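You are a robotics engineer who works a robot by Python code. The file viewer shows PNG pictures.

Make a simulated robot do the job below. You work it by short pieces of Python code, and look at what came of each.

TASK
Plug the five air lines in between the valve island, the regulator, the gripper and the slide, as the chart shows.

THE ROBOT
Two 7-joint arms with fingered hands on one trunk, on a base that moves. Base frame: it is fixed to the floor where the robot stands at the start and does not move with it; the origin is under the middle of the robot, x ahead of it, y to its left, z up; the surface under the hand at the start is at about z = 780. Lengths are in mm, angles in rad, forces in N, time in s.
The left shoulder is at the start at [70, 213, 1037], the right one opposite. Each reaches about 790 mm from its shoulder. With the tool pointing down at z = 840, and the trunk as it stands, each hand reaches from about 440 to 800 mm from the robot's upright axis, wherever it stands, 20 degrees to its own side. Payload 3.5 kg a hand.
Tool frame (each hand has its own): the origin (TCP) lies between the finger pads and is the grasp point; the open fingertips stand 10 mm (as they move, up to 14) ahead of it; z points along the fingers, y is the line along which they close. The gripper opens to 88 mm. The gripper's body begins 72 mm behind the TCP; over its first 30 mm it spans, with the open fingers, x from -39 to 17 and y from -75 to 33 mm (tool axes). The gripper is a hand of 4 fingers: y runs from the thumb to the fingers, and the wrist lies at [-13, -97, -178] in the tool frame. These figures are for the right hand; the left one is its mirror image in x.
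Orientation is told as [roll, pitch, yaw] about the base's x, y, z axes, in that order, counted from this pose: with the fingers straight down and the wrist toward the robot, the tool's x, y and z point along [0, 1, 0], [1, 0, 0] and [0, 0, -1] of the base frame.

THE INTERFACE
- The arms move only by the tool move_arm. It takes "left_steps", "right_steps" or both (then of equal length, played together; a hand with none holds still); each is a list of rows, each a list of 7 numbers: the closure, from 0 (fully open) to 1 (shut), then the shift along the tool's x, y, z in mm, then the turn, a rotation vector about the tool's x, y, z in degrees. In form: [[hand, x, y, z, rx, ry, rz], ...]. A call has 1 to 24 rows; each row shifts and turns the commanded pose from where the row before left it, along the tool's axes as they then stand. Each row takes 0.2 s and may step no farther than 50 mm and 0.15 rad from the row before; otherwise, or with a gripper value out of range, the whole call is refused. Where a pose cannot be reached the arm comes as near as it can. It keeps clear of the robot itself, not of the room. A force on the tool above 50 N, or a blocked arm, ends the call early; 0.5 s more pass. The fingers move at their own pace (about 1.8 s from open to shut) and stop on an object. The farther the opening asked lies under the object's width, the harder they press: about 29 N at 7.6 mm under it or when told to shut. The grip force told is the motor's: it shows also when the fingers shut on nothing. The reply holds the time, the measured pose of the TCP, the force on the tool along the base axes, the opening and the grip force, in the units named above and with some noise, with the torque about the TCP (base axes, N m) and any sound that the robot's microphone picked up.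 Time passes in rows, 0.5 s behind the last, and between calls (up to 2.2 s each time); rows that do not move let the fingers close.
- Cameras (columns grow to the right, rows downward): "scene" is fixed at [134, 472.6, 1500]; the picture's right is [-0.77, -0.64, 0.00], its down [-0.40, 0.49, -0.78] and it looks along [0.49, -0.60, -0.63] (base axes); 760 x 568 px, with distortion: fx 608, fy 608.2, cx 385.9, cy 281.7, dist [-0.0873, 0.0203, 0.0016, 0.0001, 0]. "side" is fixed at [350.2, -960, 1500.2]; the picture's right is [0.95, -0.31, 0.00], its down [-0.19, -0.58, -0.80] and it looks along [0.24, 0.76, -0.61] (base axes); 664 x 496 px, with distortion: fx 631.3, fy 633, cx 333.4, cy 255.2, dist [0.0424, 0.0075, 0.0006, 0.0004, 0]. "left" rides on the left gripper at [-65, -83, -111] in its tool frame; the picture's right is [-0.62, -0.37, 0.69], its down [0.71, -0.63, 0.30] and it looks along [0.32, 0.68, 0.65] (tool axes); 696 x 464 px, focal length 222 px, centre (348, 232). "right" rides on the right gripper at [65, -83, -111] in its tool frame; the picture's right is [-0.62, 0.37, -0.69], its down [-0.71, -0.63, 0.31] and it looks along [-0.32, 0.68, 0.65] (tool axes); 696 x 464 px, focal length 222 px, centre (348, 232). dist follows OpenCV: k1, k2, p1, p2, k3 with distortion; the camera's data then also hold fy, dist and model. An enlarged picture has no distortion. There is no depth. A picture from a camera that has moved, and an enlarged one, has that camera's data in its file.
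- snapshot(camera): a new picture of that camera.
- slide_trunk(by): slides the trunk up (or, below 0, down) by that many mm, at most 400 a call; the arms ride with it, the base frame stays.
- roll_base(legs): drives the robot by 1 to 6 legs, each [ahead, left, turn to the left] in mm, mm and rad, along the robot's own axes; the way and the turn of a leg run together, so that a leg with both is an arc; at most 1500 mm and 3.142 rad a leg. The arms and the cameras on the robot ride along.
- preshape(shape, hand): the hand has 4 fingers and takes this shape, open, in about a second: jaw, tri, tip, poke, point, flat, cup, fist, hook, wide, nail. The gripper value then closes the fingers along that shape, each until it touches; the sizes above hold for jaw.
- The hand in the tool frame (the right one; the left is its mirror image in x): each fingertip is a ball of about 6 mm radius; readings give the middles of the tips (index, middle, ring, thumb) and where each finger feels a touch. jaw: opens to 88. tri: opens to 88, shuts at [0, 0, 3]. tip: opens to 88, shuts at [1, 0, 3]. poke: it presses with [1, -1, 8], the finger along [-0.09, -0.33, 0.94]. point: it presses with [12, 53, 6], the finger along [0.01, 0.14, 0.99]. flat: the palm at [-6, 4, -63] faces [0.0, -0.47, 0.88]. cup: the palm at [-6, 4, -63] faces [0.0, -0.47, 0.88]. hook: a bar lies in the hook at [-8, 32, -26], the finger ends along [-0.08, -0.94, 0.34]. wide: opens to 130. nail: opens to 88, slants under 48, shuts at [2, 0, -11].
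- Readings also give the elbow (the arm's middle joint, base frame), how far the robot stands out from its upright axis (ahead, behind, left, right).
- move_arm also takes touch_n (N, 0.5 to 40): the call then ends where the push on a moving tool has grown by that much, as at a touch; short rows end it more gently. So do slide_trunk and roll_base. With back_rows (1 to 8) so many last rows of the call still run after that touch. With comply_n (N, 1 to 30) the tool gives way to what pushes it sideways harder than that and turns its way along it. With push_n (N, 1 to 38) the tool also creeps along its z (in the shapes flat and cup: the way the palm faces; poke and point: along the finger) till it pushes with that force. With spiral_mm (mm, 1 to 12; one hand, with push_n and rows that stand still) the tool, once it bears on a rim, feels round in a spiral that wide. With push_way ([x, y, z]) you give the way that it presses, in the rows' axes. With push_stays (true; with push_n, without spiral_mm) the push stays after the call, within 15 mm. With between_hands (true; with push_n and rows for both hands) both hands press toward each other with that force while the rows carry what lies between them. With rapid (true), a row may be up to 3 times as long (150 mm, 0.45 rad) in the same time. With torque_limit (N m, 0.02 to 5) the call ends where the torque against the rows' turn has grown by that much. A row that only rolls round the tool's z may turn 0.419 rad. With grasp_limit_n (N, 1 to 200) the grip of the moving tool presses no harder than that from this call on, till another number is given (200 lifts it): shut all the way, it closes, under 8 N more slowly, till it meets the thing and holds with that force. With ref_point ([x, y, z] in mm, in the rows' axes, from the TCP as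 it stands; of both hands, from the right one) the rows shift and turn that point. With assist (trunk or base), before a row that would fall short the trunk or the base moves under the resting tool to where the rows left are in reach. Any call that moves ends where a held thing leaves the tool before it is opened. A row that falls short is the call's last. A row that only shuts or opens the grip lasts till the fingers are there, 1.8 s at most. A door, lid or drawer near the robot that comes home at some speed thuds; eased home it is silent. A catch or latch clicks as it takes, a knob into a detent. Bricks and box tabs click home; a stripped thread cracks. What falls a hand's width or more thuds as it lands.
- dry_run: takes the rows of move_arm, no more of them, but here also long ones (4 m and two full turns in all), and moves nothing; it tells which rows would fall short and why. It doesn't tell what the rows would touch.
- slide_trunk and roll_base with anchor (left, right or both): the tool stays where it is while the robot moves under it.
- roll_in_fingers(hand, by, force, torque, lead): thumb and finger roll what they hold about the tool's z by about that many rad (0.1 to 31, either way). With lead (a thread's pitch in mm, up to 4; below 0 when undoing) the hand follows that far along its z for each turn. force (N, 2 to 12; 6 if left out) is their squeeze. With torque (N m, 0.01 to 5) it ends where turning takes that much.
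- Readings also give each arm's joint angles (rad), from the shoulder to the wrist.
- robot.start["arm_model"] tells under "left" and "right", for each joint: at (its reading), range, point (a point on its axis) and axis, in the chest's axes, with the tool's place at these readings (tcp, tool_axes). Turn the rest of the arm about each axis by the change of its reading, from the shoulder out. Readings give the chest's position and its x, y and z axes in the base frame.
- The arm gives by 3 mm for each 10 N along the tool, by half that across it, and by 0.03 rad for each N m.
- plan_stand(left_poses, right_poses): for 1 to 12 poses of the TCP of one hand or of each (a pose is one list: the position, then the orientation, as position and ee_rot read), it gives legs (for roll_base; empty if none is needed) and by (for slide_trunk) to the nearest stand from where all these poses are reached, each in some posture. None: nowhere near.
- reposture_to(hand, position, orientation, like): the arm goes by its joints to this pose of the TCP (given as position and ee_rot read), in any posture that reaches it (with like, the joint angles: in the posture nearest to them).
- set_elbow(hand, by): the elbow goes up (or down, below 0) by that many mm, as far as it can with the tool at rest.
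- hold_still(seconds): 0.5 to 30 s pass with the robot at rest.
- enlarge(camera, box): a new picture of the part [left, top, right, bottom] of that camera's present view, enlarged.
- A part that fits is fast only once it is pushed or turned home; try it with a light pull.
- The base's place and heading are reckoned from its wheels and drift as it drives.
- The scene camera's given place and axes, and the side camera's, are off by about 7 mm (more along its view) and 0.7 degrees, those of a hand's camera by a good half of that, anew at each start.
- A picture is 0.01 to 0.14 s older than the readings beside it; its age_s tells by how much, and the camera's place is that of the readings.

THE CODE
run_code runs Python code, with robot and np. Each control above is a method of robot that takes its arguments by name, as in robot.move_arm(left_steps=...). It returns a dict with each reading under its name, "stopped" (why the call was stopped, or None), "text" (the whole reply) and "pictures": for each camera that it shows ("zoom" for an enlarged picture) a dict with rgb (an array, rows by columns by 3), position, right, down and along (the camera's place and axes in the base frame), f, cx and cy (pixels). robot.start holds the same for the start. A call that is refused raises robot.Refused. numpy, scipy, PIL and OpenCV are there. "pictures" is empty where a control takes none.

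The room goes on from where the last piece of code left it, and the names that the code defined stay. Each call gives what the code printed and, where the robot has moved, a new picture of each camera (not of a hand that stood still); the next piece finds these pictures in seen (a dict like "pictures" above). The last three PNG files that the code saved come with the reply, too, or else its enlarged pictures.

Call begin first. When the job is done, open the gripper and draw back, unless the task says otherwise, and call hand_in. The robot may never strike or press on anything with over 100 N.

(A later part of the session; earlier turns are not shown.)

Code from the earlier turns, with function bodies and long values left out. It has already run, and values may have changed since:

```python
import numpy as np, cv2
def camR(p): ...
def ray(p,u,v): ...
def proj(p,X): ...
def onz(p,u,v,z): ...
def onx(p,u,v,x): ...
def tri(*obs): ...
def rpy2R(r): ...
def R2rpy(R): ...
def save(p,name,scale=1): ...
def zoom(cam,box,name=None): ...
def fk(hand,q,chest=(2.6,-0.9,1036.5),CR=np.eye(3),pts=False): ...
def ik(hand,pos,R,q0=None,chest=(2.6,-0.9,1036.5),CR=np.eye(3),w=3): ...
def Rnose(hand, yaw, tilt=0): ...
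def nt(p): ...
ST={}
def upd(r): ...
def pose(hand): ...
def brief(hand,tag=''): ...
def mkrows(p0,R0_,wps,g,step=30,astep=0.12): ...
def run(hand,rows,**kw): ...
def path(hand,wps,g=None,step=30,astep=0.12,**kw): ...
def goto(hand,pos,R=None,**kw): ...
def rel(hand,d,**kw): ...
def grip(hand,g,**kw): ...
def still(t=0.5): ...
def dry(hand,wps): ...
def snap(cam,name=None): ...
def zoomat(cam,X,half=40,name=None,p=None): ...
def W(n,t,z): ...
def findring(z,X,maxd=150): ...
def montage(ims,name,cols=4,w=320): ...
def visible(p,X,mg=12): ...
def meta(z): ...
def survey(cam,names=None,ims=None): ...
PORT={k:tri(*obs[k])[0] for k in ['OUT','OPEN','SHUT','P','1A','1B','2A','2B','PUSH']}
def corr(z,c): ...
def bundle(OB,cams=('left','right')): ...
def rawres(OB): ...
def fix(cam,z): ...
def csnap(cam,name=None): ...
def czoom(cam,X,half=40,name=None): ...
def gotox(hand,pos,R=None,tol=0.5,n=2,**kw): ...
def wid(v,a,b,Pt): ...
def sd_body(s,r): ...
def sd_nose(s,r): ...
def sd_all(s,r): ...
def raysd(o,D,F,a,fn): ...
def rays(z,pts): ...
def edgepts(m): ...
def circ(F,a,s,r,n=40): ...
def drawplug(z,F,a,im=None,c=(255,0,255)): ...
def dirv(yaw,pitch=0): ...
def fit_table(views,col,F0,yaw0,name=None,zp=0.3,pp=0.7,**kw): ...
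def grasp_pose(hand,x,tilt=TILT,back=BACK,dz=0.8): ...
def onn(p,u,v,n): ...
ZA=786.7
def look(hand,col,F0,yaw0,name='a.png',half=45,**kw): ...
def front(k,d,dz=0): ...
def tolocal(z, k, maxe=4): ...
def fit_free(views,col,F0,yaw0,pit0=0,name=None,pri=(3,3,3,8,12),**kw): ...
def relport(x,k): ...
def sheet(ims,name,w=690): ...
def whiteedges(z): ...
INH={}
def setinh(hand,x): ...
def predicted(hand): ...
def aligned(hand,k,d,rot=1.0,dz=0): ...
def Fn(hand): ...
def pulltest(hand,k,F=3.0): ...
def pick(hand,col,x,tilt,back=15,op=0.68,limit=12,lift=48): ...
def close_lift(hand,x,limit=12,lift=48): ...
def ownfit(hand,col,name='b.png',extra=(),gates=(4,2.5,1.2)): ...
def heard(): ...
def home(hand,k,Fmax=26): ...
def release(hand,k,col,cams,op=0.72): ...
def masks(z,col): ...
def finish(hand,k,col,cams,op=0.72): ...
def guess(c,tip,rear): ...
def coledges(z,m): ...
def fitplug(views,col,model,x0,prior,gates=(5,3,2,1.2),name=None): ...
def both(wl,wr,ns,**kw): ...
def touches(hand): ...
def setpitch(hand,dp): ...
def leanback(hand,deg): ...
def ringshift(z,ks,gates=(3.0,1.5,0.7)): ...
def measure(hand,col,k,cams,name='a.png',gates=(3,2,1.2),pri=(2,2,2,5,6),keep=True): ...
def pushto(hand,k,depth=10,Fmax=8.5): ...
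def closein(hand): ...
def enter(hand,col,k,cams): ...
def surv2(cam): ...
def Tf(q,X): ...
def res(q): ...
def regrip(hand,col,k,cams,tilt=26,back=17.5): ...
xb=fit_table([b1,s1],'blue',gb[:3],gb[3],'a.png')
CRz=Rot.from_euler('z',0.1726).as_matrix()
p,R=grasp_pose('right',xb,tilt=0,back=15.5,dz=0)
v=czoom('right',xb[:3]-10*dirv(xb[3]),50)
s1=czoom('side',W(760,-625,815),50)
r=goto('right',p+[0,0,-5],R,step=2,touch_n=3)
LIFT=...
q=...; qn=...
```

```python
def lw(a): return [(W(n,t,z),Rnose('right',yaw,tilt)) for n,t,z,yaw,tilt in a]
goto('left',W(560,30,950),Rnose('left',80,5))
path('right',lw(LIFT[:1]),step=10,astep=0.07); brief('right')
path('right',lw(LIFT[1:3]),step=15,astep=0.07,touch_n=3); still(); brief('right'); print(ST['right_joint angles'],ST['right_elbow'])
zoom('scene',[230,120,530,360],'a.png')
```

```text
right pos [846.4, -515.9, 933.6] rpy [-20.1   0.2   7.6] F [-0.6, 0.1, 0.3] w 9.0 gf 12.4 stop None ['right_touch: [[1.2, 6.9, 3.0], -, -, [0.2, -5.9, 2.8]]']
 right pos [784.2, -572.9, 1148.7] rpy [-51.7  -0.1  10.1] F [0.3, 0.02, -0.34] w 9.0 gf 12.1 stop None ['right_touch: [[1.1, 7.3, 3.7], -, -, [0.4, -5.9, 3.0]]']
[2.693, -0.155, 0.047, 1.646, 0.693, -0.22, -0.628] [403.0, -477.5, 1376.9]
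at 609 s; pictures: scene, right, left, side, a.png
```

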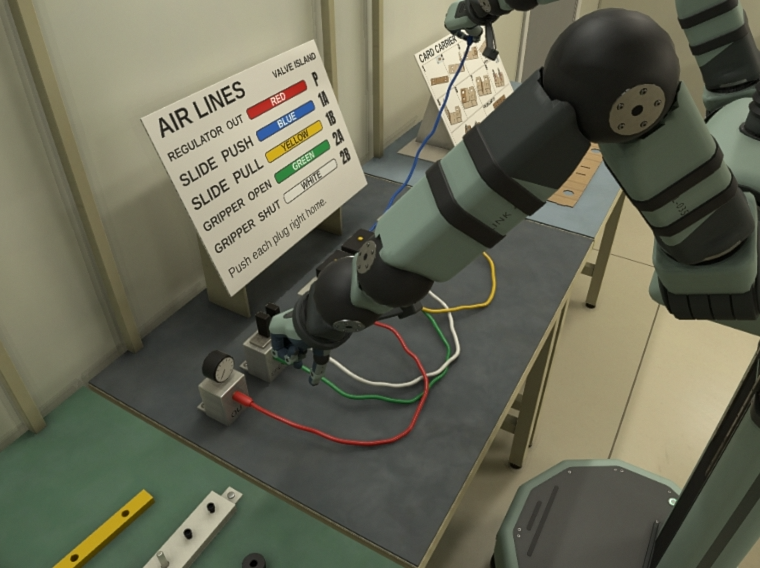

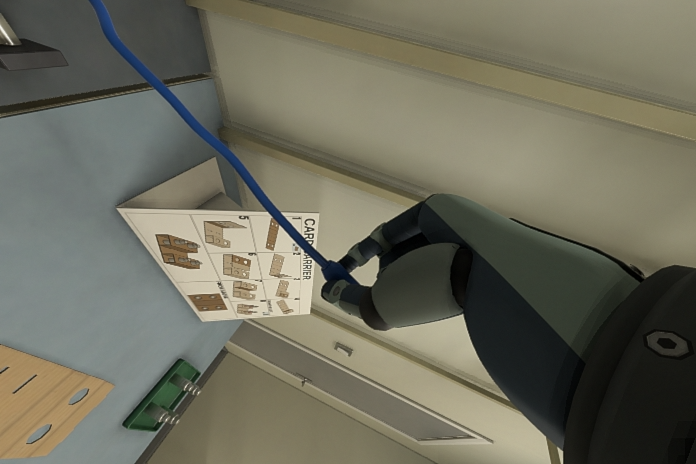

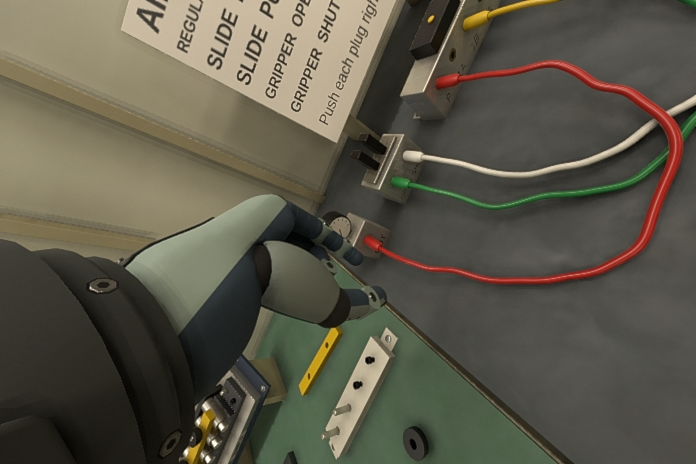

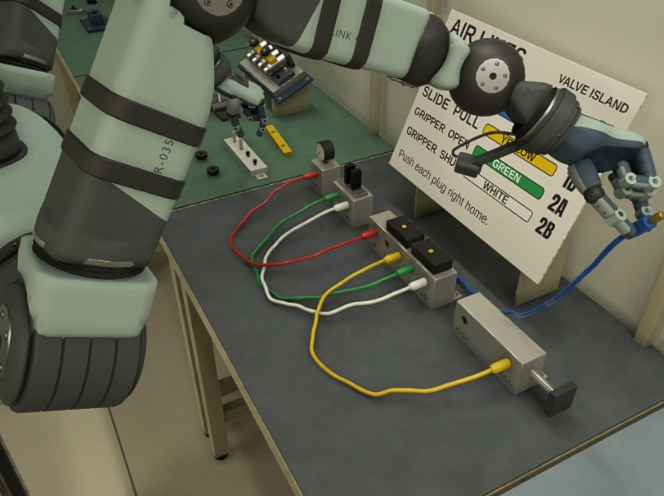

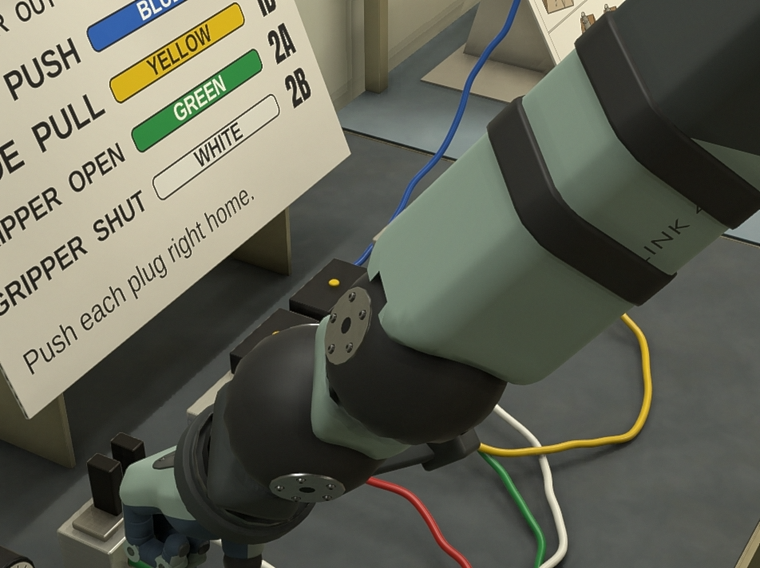

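```python
r=upd(robot.slide_trunk(by=110,touch_n=3)); brief('right')
L2=[(690,-670,1340,-70,68),(700,-630,1420,-55,80)]
print(dry('right',lw(L2))[:60]); path('right',lw(L2),step=15,astep=0.07,touch_n=3); still(); brief('right'); print(ST['right_joint angles'],ST['right_elbow'])
zoom('side',[420,230,620,420],'a.png')
```

```text
right pos [785.3, -573.6, 1258.1] rpy [-51.8  -0.1  10.1] F [0.0, -0.6, -0.8] w 9.8 gf 11.8 stop None ['right_touch: [[1.0, 6.8, 2.4], -, -, [0.7, -7.1, 3.1]]']
every row is in reach
right fingertips at the last pose, as 
 right pos [798.0, -500.3, 1422.8] rpy [-80.4  -0.4  34.7] F [-0.02, 0.01, -0.37] w 9.9 gf 12.3 stop None ['right_touch: [[1.0, 7.8, 1.5], -, -, [1.6, -7.0, 3.4]]']
[2.899, -0.131, 0.253, 1.6, 0.738, 0.047, -1.211] [347.1, -489.5, 1514.1]
at 626 s; pictures: scene, right, left, side, a.png
```

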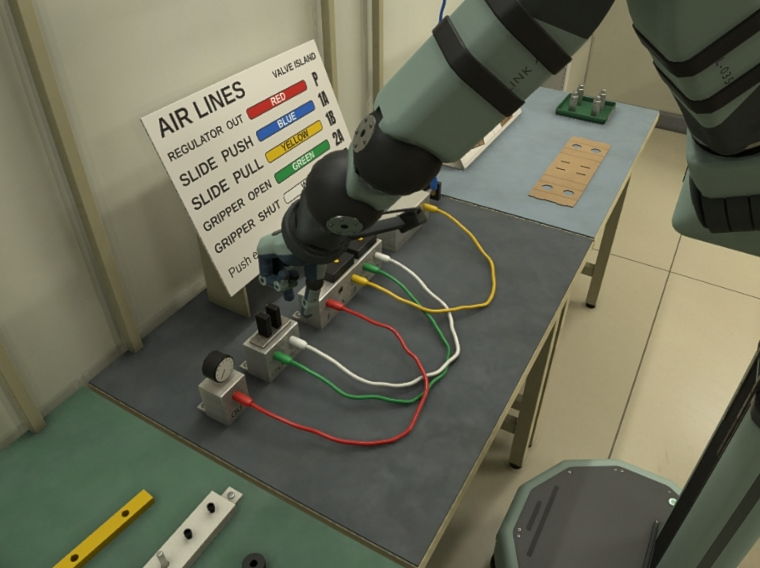

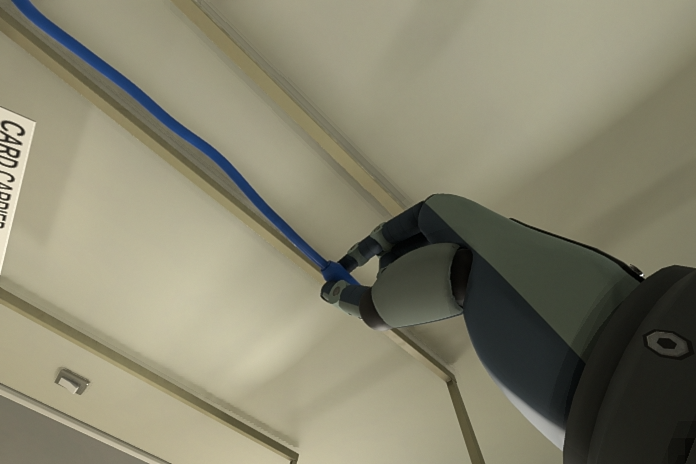

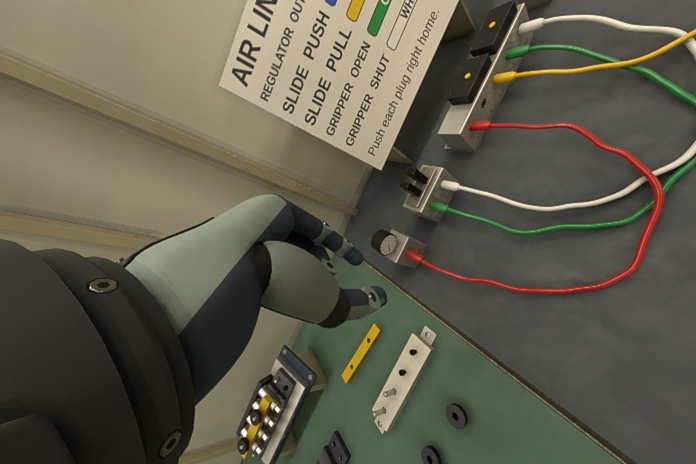

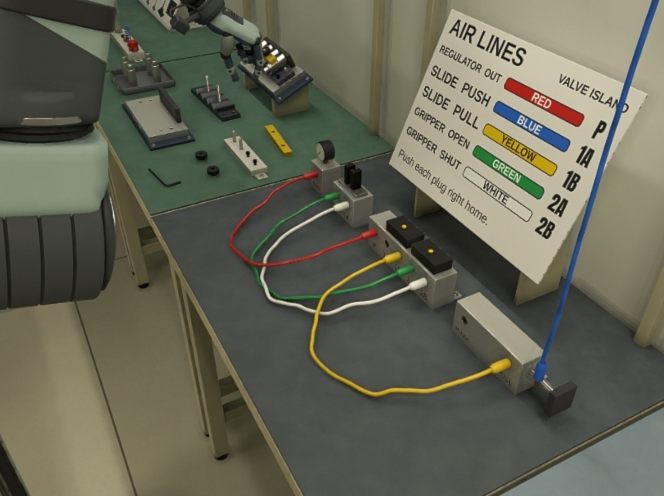

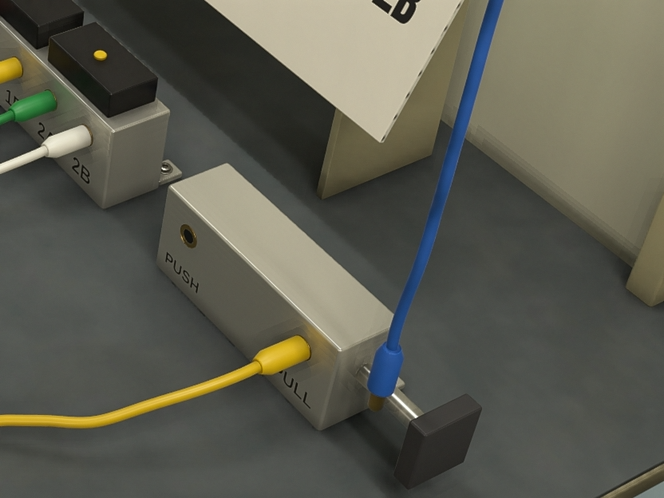

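```python
import inspect
a=csnap('scene','a.png'); b=csnap('side','b.png'); c=csnap('right','c.png')
p,R=pose('right'); print(p,nt(p),R); print(ST.keys()); print(INH['right'])
print(PORT['1A'],nt(PORT['1A']),PORT['PUSH'],nt(PORT['PUSH']))
```

```text
[ 798.  -500.3 1422.8] [ 699.    -631.271 1422.8  ] [[-0.089  0.822  0.563]
 [ 0.141  0.57  -0.81 ]
 [-0.986  0.007 -0.167]]
dict_keys(['stopped', 'text', 'time', 'left_position', 'left_ee_rot', 'left_wrist_force', 'left_mean force', 'left_moment', 'left_grip_width', 'left_grasp_force', 'left_shape', 'left_fingertips', 'left_joint angles', 'left_elbow', 'right_position', 'right_ee_rot', 'right_wrist_force', 'right_mean force', 'right_moment', 'right_grip_width', 'right_grasp_force', 'right_shape', 'right_fingertips', 'right_touch', 'right_joint angles', 'right_elbow', 'trunk travel left (down, up)', 'robot x, y, heading', 'stands out', 'chest position', 'chest axes'])
(array([-16.524,  -0.543,   1.824]), array([-0.998,  0.001, -0.055]))
[ 730.318 -123.509  824.072] [ 697.776 -248.451  824.072] [ 769.051 -345.816  824.19 ] [ 697.317 -474.106  824.19 ]
at 626 s; pictures: a.png, b.png, c.png
```

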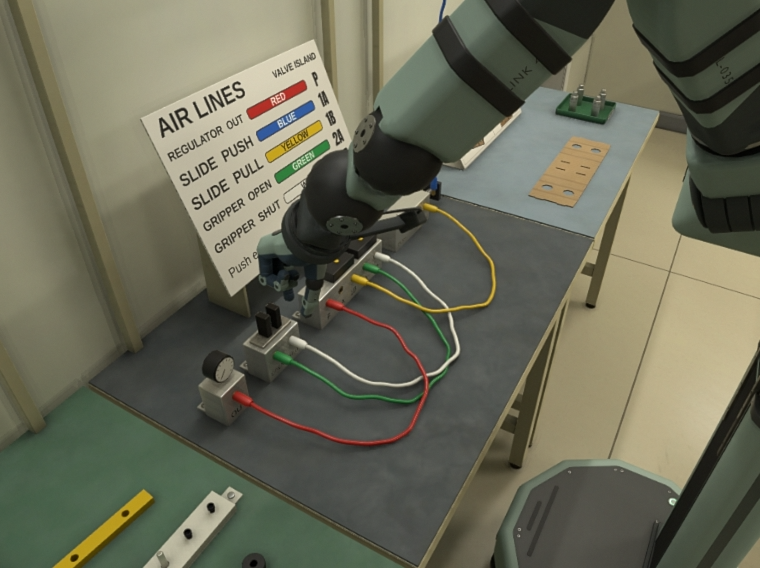

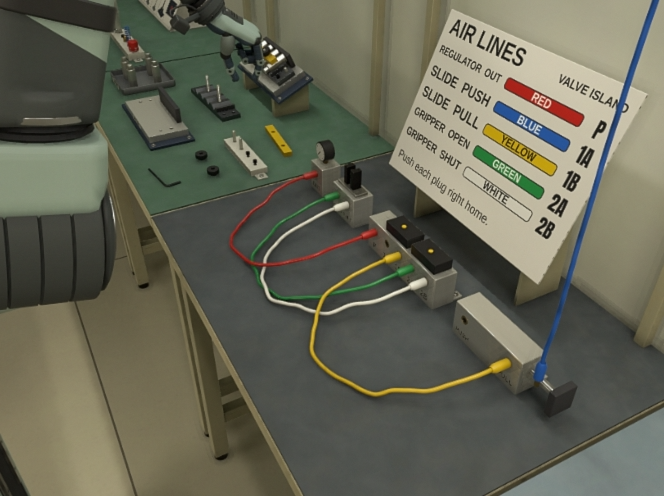

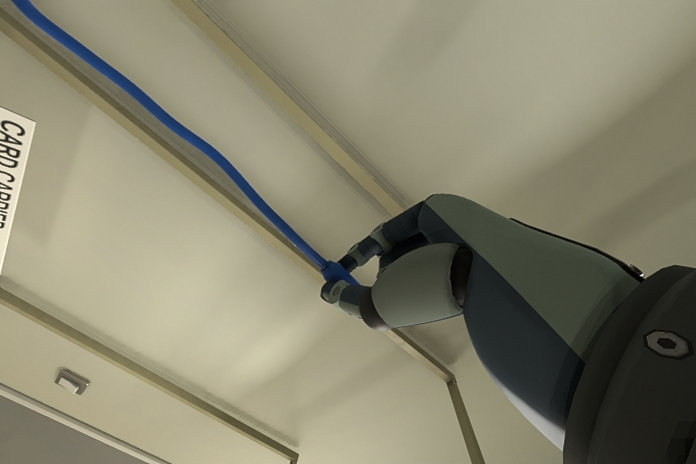

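```python
for px in [(490,371),(440,387),(380,394),(345,378),(313,350),(317,310),(335,280),(385,261)]:
    print(px, nt(onz(b,*px,783)))
print('table corners', [nt(onz(b,*px,779.5)) for px in [(155,216),(300,490),(520,475),(660,400)]])
print(ST['robot x, y, heading'],ST['stands out'],ST['chest position'],ST['trunk travel left (down, up)'])
for wps in [[(620,-640,1425,-55,80),(540,-650,1425,-55,80),(520,-650,1400,-55,80)],
            [(620,-640,1425,-55,80),(540,-650,1425,-55,80),(520,-650,1400,-55,80),(510,-570,1320,-55,80),(500,-480,1230,-50,80),(500,-390,1140,-40,75),(520,-310,1040,-25,65),(570,-260,940,-5,50),(620,-248,860,10,35)]]:
    print(dry('right',lw(wps)))
```

```text
(490, 371) [ 693.956 -547.439  783.   ]
(440, 387) [ 609.451 -537.745  783.   ]
(380, 394) [ 525.18 -507.8   783.  ]
(345, 378) [ 495.219 -457.668  783.   ]
(313, 350) [ 478.978 -384.504  783.   ]
(317, 310) [ 526.204 -305.769  783.   ]
(335, 280) [ 590.006 -250.997  783.   ]
(385, 261) [ 697.208 -246.184  783.   ]
table corners [array([366.463, 102.801, 779.5  ]), array([ 357.81 , -588.388,  779.5  ]), array([ 615.977, -701.136,  779.5  ]), array([ 874.798, -699.955,  779.5  ])]
[153.1, -351.8, 0.172] [628.0, 265.0, 494.0, 273.0] [159.7, -348.8, 1239.3] [-803.0, 37.0]
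right hand would fall short: row 2, 3 (row 2: joint 1, 5 at its end (1 is at the shoulder); short by 36.0 mm and 0.0 rad; the last pose is in reach with the trunk moved by -300.0 mm; with assist the robot looks for a place from which the rows are in reach)
right fingertips at the last pose, as now bent (base frame): [[635.0, -547.0, 1397.0], [597.0, -513.0, 1414.0], [593.0, -512.0, 1429.0], [618.0, -558.0, 1397.0]]
right hand would fall short: row 2, 3, 4, 5, 6, 7, 8, 9, 10, 11, 12, 13, 14 (row 2: joint 1, 5 at its end (1 is at the shoulder); short by 36.0 mm and 0.0 rad; another posture of the arm reaches the last pose; with assist the robot looks for a place from which the rows are in reach)
right fingertips at the last pose, as now bent (base frame): [[649.0, -126.0, 856.0], [628.0, -142.0, 904.0], [637.0, -143.0, 917.0], [652.0, -146.0, 857.0]]
at 626 s; pictures: scene, side
```

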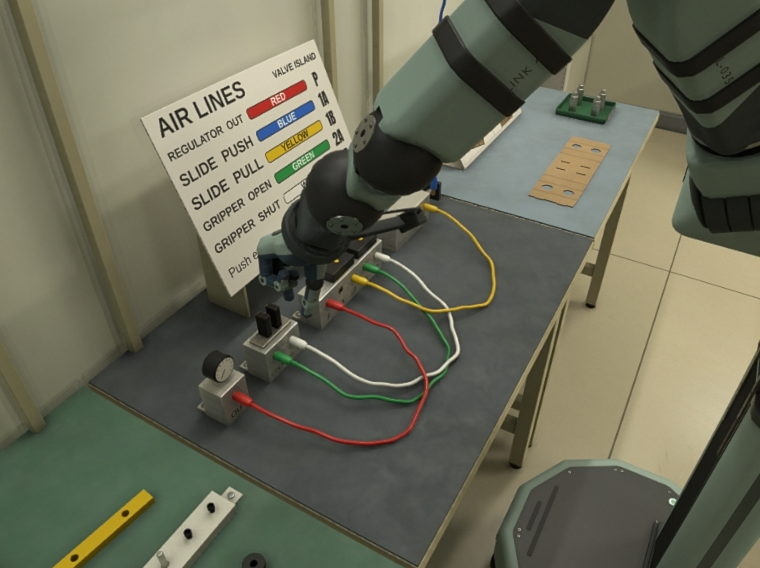

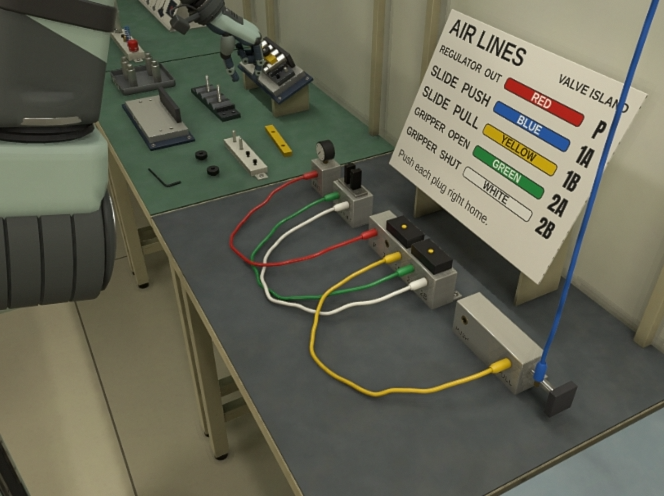

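```python
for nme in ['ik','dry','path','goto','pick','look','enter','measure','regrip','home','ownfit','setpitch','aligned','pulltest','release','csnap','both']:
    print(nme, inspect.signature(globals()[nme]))
for yaw,tilt in [(-55,65),(-70,70),(-80,70),(-80,80),(-40,70),(-65,60),(-90,65)]:
    wps=[(620,-640,1420,(yaw-55)/2,(tilt+80)/2),(540,-645,1415,yaw,tilt),(530,-640,1390,yaw,tilt),(515,-570,1320,yaw,tilt)]
    print(yaw,tilt,str(dry('right',lw(wps)))[:200])
```

```text
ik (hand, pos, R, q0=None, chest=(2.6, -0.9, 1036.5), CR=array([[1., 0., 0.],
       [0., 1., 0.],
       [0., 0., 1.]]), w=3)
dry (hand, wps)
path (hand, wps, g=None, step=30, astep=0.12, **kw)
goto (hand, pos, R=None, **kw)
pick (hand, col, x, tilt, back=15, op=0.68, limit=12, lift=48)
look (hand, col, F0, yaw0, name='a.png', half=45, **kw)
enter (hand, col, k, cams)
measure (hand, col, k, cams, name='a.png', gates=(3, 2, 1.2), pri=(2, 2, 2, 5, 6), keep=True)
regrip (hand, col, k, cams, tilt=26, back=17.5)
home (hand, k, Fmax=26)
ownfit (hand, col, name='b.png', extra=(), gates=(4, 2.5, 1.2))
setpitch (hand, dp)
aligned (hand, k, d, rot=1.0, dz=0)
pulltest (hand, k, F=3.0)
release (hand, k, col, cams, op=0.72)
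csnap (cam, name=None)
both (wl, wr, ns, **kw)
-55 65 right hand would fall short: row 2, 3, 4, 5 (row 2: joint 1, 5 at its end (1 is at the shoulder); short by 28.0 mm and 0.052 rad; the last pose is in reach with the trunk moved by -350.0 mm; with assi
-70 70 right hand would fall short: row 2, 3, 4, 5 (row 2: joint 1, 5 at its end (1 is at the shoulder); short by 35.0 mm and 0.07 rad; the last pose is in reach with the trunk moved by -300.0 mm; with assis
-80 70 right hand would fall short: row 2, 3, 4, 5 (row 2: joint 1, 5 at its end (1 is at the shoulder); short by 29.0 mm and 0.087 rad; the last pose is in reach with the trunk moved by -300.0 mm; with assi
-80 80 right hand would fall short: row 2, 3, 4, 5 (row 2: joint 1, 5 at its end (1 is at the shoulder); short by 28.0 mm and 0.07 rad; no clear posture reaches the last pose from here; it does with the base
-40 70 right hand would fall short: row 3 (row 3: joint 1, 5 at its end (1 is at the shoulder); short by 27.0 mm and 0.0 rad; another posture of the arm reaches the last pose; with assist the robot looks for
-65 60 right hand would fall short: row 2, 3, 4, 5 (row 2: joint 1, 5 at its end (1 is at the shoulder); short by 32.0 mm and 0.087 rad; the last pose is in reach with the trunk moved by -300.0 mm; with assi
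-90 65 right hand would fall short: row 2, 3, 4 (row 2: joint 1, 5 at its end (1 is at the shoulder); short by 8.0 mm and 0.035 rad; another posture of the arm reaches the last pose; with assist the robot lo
at 626 s; pictures: scene, side
```

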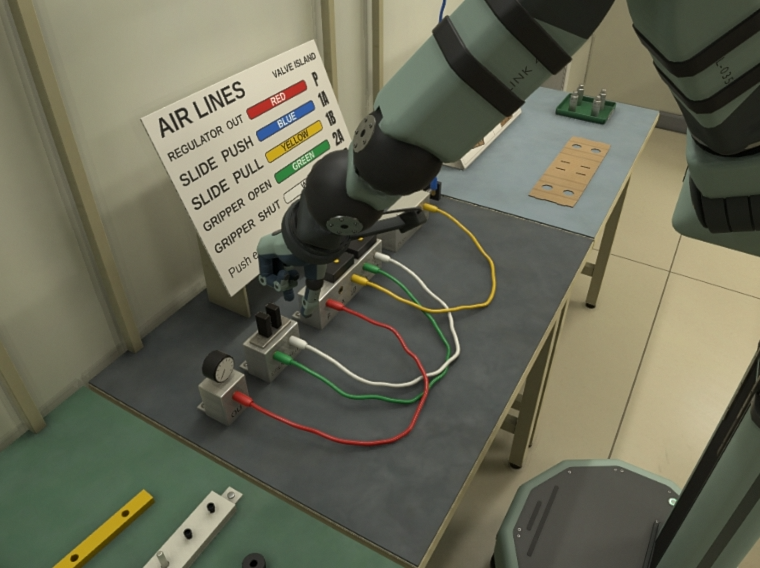

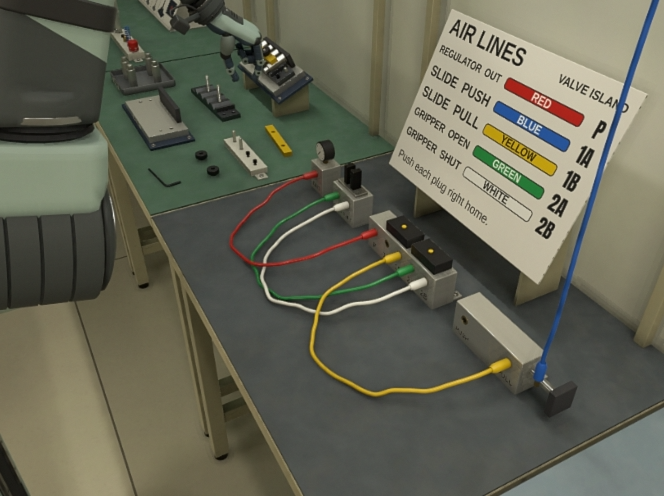

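```python
upd(robot.roll_base(legs=[[-165,0,0]])); print(ST['stopped']); brief('right','back')
upd(robot.hold_still(seconds=2))
p,R=pose('right'); print(nt(p),ST['robot x, y, heading'])
print(dry('right',lw([(535,-625,1385,-55,80),(520,-560,1310,-52,80),(505,-480,1220,-45,78),(500,-400,1130,-35,72),(520,-320,1040,-20,62),(570,-265,940,-5,48),(620,-248,860,10,35)])))
```

```text
None
back right pos [632.0, -531.2, 1425.7] rpy [-80.3  -0.6  34.4] F [-1.5, -0.4, -0.5] w 8.0 gf 12.6 stop None ['right_touch: [[1.4, 6.6, 3.3], -, -, [1.8, -5.6, 3.1]]']
[ 532.937 -634.381 1423.2  ] [-4.6, -375.0, 0.168]
right hand would fall short: row 12 (row 12: the arm is stretched; short by 29.0 mm and 0.105 rad; the last pose is in reach with the trunk moved by -150.0 mm; with assist the robot looks for a place from which the rows are in reach)
right fingertips at the last pose, as now bent (base frame): [[653.0, -125.0, 858.0], [632.0, -141.0, 905.0], [641.0, -141.0, 918.0], [655.0, -145.0, 858.0]]
at 630 s; pictures: scene, right, left, side
```

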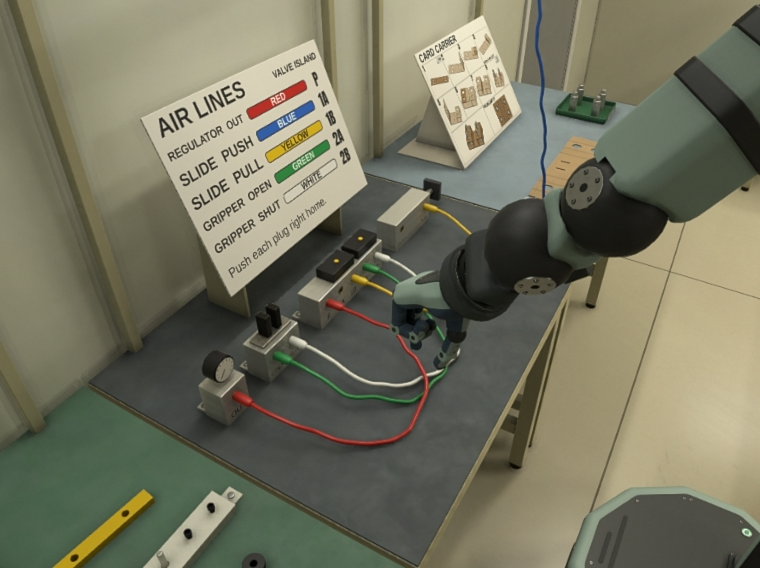

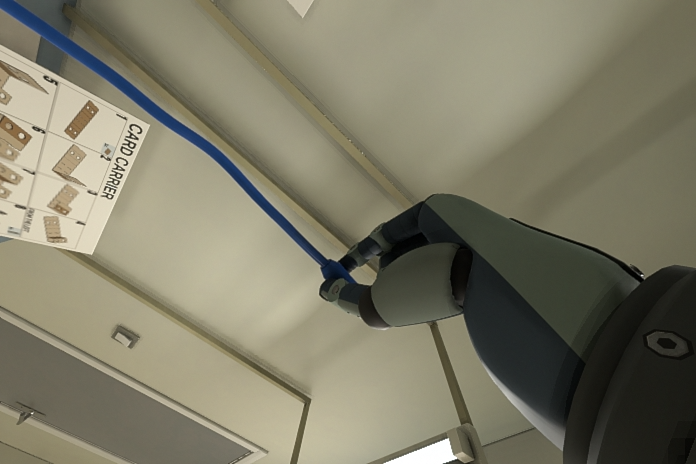

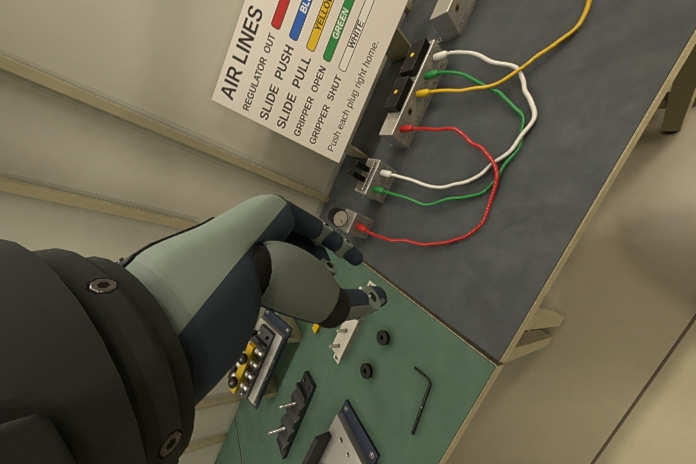

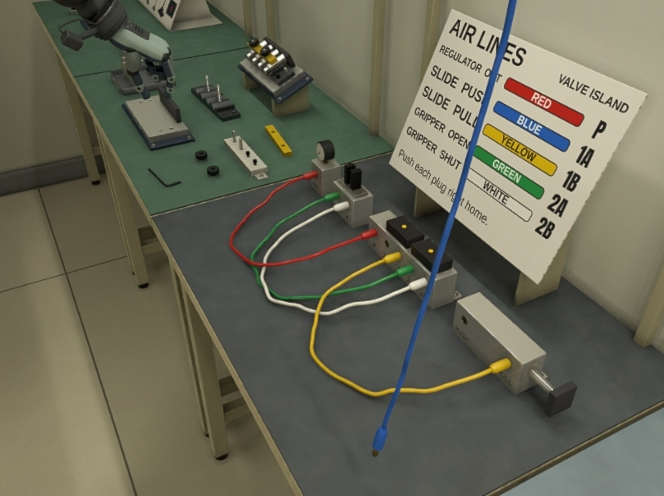

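```python
b=csnap('side'); print(nt(onz(b,375,456,800)),nt(onz(b,375,456,785)))
path('right',lw([(533,-630,1398,-55,80),(530,-600,1375,-55,80),(524,-560,1335,-54,80),(518,-525,1295,-52,80)]),step=10); still(); brief('right','lay')
```

```text
[ 458.162 -602.667  800.   ] [ 464.201 -593.948  785.   ]
lay right pos [601.1, -426.8, 1296.5] rpy [-80.    0.1  38.3] F [0.14, 0.16, -0.34] w 7.9 gf 11.9 stop None ['right_touch: [[0.3, 7.4, 3.7], -, -, [0.9, -6.6, 3.6]]']
at 638 s; pictures: scene, right, side
```

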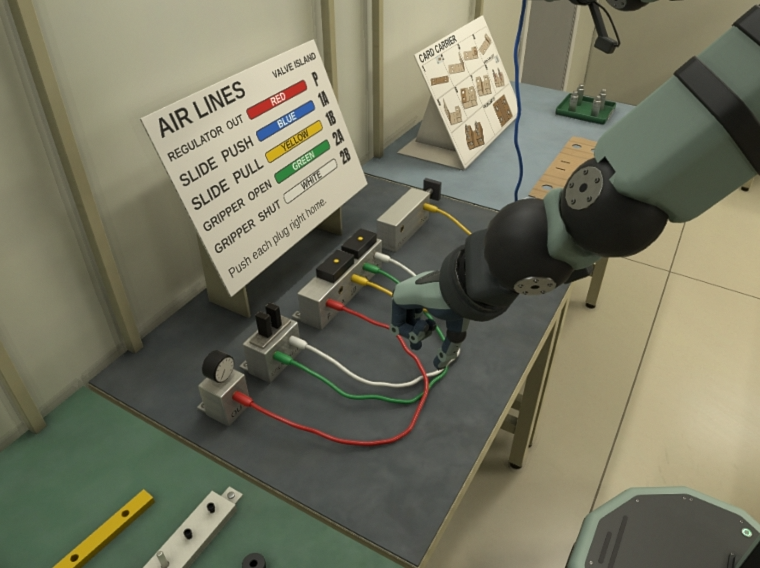

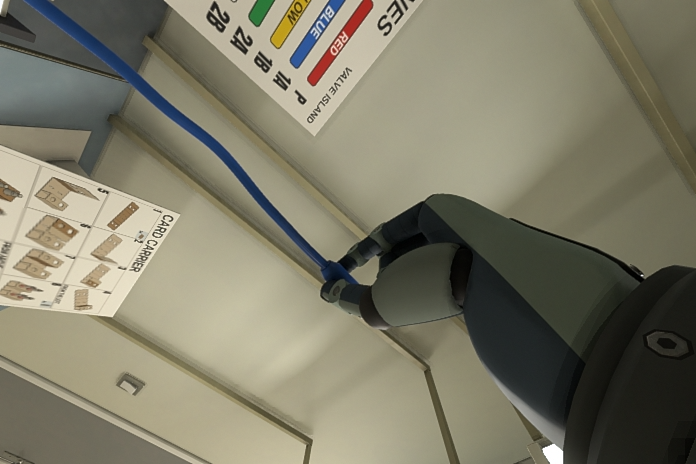

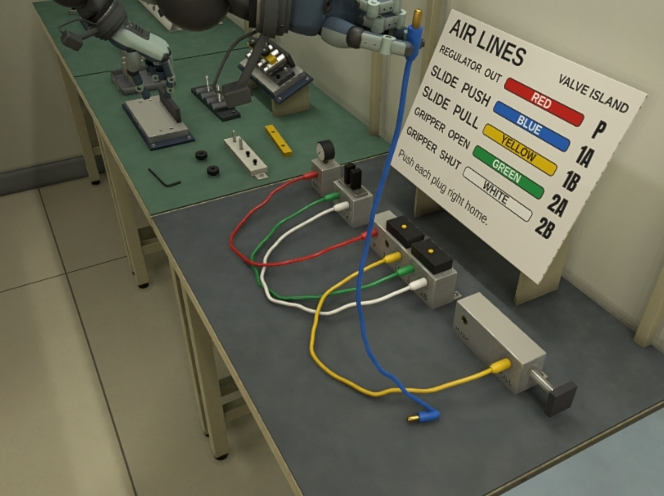

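```python
zoom('side',[340,340,480,450],'a.png')
b=csnap('side'); xg=guess(b,(408,420),(438,415))
```

```text
guess [ 548.358 -571.753  786.7  ] 173.383184327523 43.356530883536784
at 638 s; pictures: a.png
```

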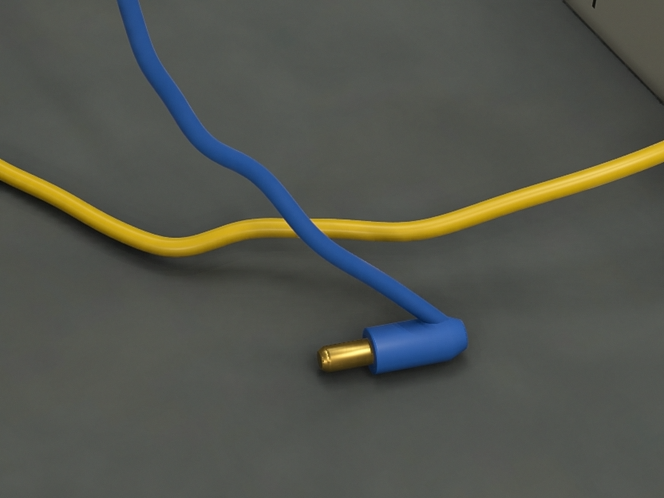

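```python
wps=lw([(535,-560,1345,-54,80),(555,-590,1385,-55,80),(590,-660,1392,-55,80)])
print(dry('right',wps))
path('right',wps,step=8); upd(robot.hold_still(seconds=1.5)); brief('right','raised')
```

```text
every row is in reach
right fingertips at the last pose, as now bent (base frame): [[705.0, -543.0, 1390.0], [666.0, -509.0, 1407.0], [663.0, -507.0, 1422.0], [688.0, -555.0, 1390.0]]
raised right pos [697.6, -546.2, 1391.2] rpy [-80.   -0.1  34.5] F [0.01, -0.25, -0.53] w 8.7 gf 11.5 stop None ['right_touch: [[1.1, 6.7, 3.1], -, -, [0.5, -6.1, 2.5]]']
at 645 s; pictures: scene, right, side
```

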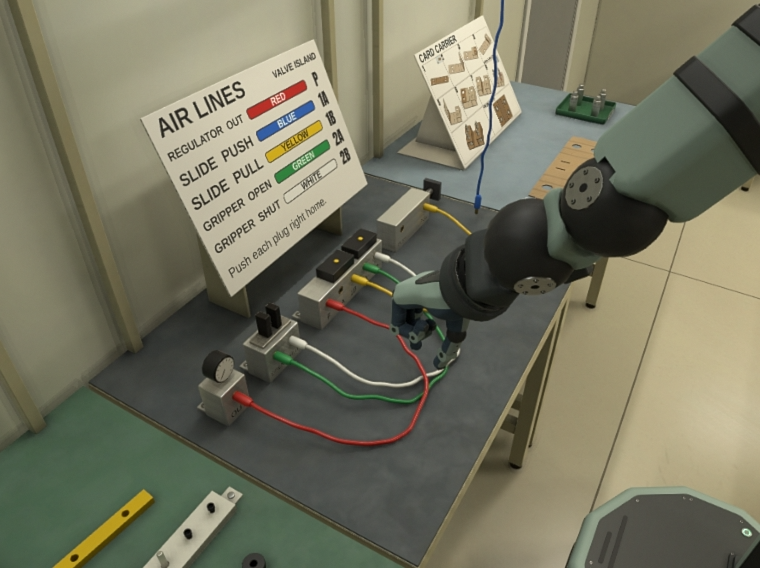

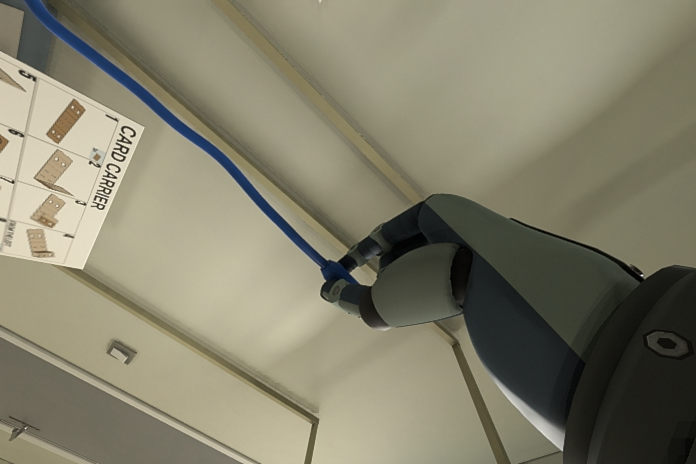

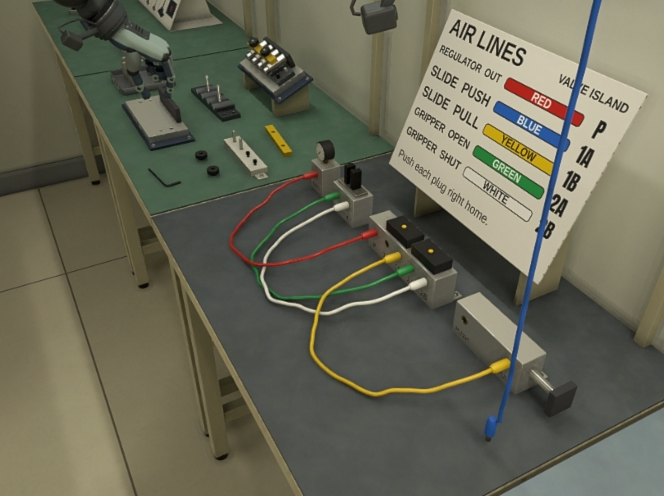

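```python
b=csnap('side'); print(nt(onz(b,488,441,780)))
wps=lw([(555,-610,1387,-55,80),(530,-570,1372,-54,80),(510,-535,1345,-53,80),(500,-505,1310,-52,80)])
print(dry('right',wps))
path('right',wps,step=7); still(); brief('right','lay')
```

```text
[ 612.81  -642.115  780.   ]
every row is in reach
right fingertips at the last pose, as now bent (base frame): [[587.0, -408.0, 1308.0], [546.0, -376.0, 1325.0], [543.0, -374.0, 1340.0], [570.0, -419.0, 1308.0]]
lay right pos [577.1, -413.7, 1308.3] rpy [-80.3  -0.3  38.2] F [-0.09, -0.06, -0.23] w 8.8 gf 12.2 stop None ['right_touch: [[1.2, 7.2, 3.2], -, -, [0.3, -6.4, 3.7]]']
at 655 s; pictures: scene, right, side
```

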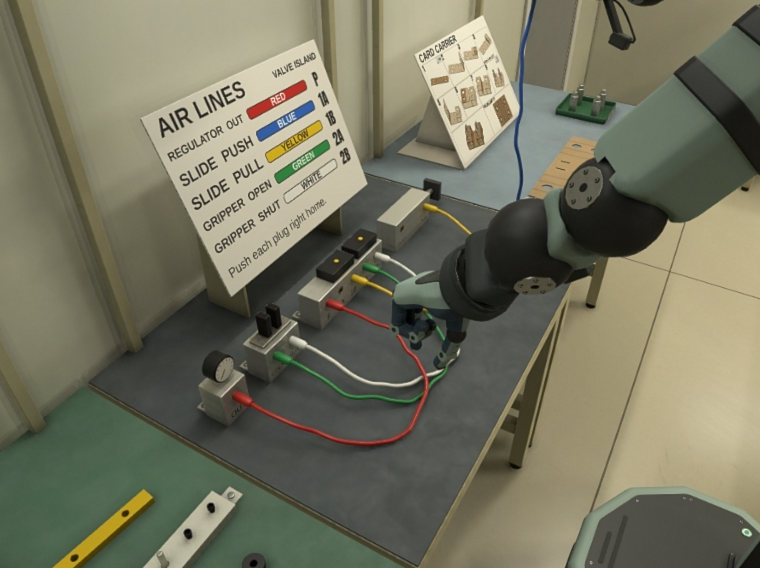

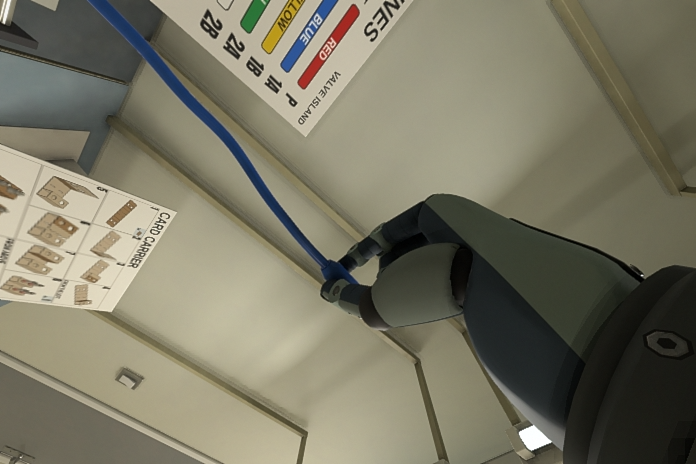

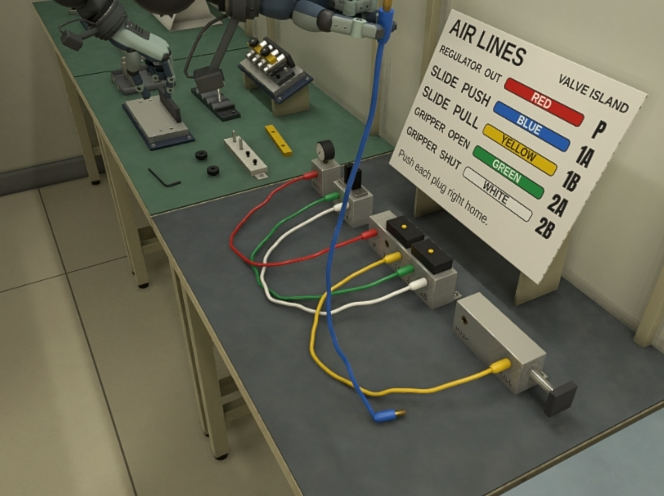

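```python
b=csnap('side'); xB2=guess(b,(405,413),(375,418))
wps=lw([(470,-450,1245,-45,80),(445,-385,1170,-35,76),(445,-315,1095,-22,70),(485,-270,1020,-8,62),(545,-250,950,5,50)])
d=dry('right',wps); print(d)
if str(d).startswith('every'):
    path('right',wps,step=12); still(); brief('right','lay')
```

```text
guess [ 521.592 -551.004  786.7  ] -6.576589459262492 43.1704628288294
right hand would fall short: row 2, 3, 4, 5, 6 (row 2: the arm would meet the robot's body; short by 52.0 mm and 0.105 rad; another posture of the arm reaches the last pose; with assist the robot looks for a place from which the rows are in reach)
right fingertips at the last pose, as now bent (base frame): [[579.0, -139.0, 948.0], [546.0, -154.0, 988.0], [550.0, -156.0, 1002.0], [580.0, -159.0, 949.0]]
at 655 s; pictures: scene, side
```

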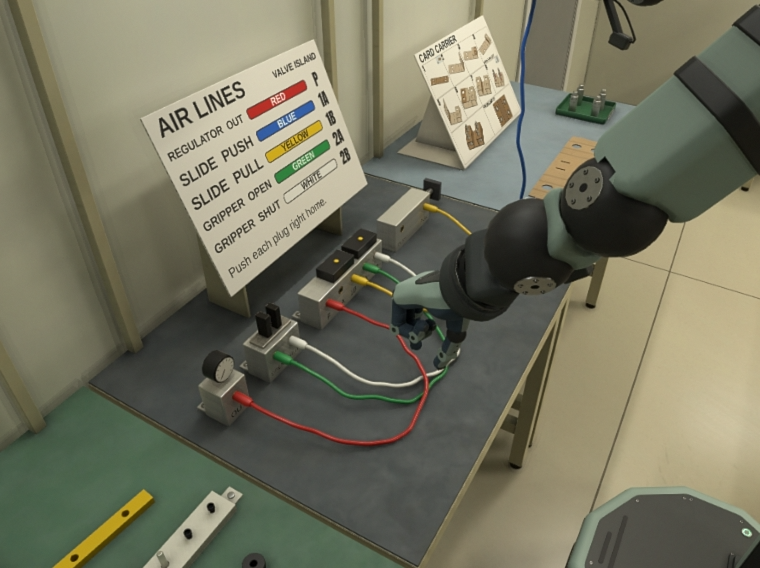

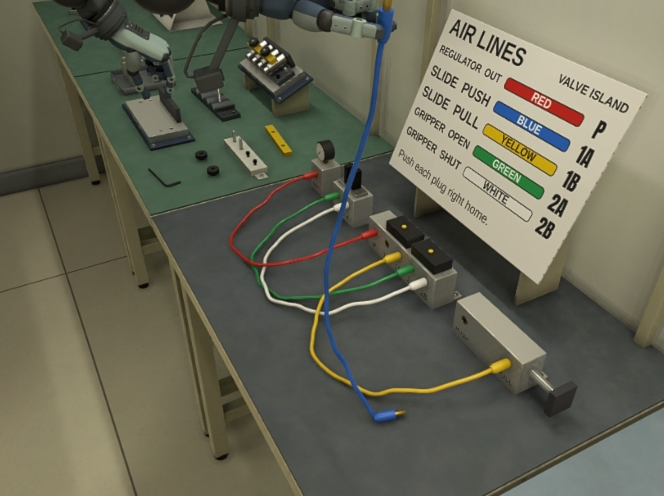

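```python
cands={
'A':[(505,-480,1250,-45,78),(500,-410,1160,-35,72),(490,-330,1075,-20,66),(500,-275,1010,-8,60),(545,-250,950,5,50)],
'B':[(495,-490,1240,-35,75),(480,-420,1150,-20,68),(470,-330,1070,-10,64),(490,-270,1010,0,58),(545,-250,950,5,50)],
'C':[(485,-490,1240,-30,70),(460,-420,1150,-10,62),(450,-330,1070,0,58),(485,-270,1010,5,55),(545,-250,950,8,48)]}
for k_,v in cands.items(): print(k_,str(dry('right',lw(v)))[:220])
```

```text
A every row is in reach
right fingertips at the last pose, as now bent (base frame): [[579.0, -139.0, 948.0], [546.0, -155.0, 988.0], [550.0, -156.0, 1002.0], [580.0, -159.0, 949.0]]
B every row is in reach
right fingertips at the last pose, as now bent (base frame): [[579.0, -139.0, 948.0], [546.0, -154.0, 988.0], [550.0, -156.0, 1003.0], [580.0, -159.0, 949.0]]
C every row is in reach
right fingertips at the last pose, as now bent (base frame): [[578.0, -139.0, 948.0], [547.0, -156.0, 989.0], [552.0, -157.0, 1004.0], [580.0, -159.0, 949.0]]
at 655 s; pictures: scene, side
```

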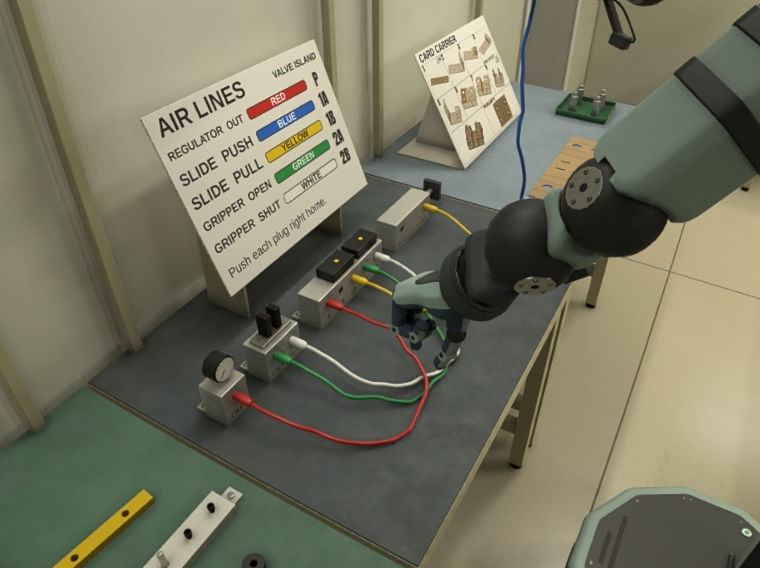

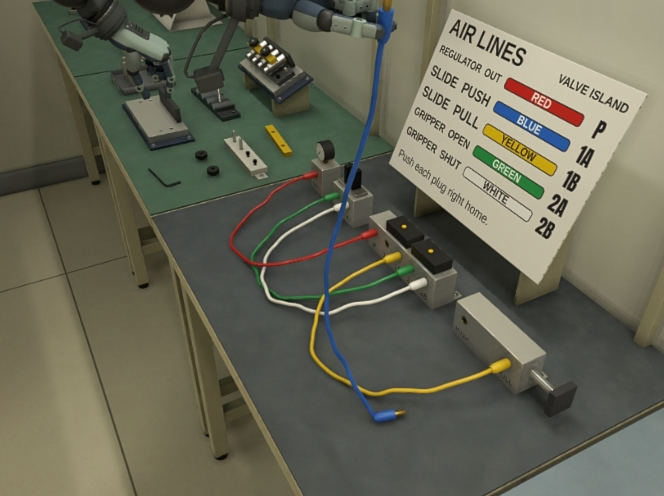

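```python
path('right',lw(cands['C']),step=12); still(); brief('right','lay')
```

```text
lay right pos [578.4, -149.0, 951.7] rpy [-47.8   0.2  98.3] F [0.19, 0.35, 0.05] w 8.7 gf 11.8 stop None ['right_touch: [[1.9, 6.4, 2.2], -, -, [0.7, -6.3, 2.7]]']
at 665 s; pictures: scene, right, side
```

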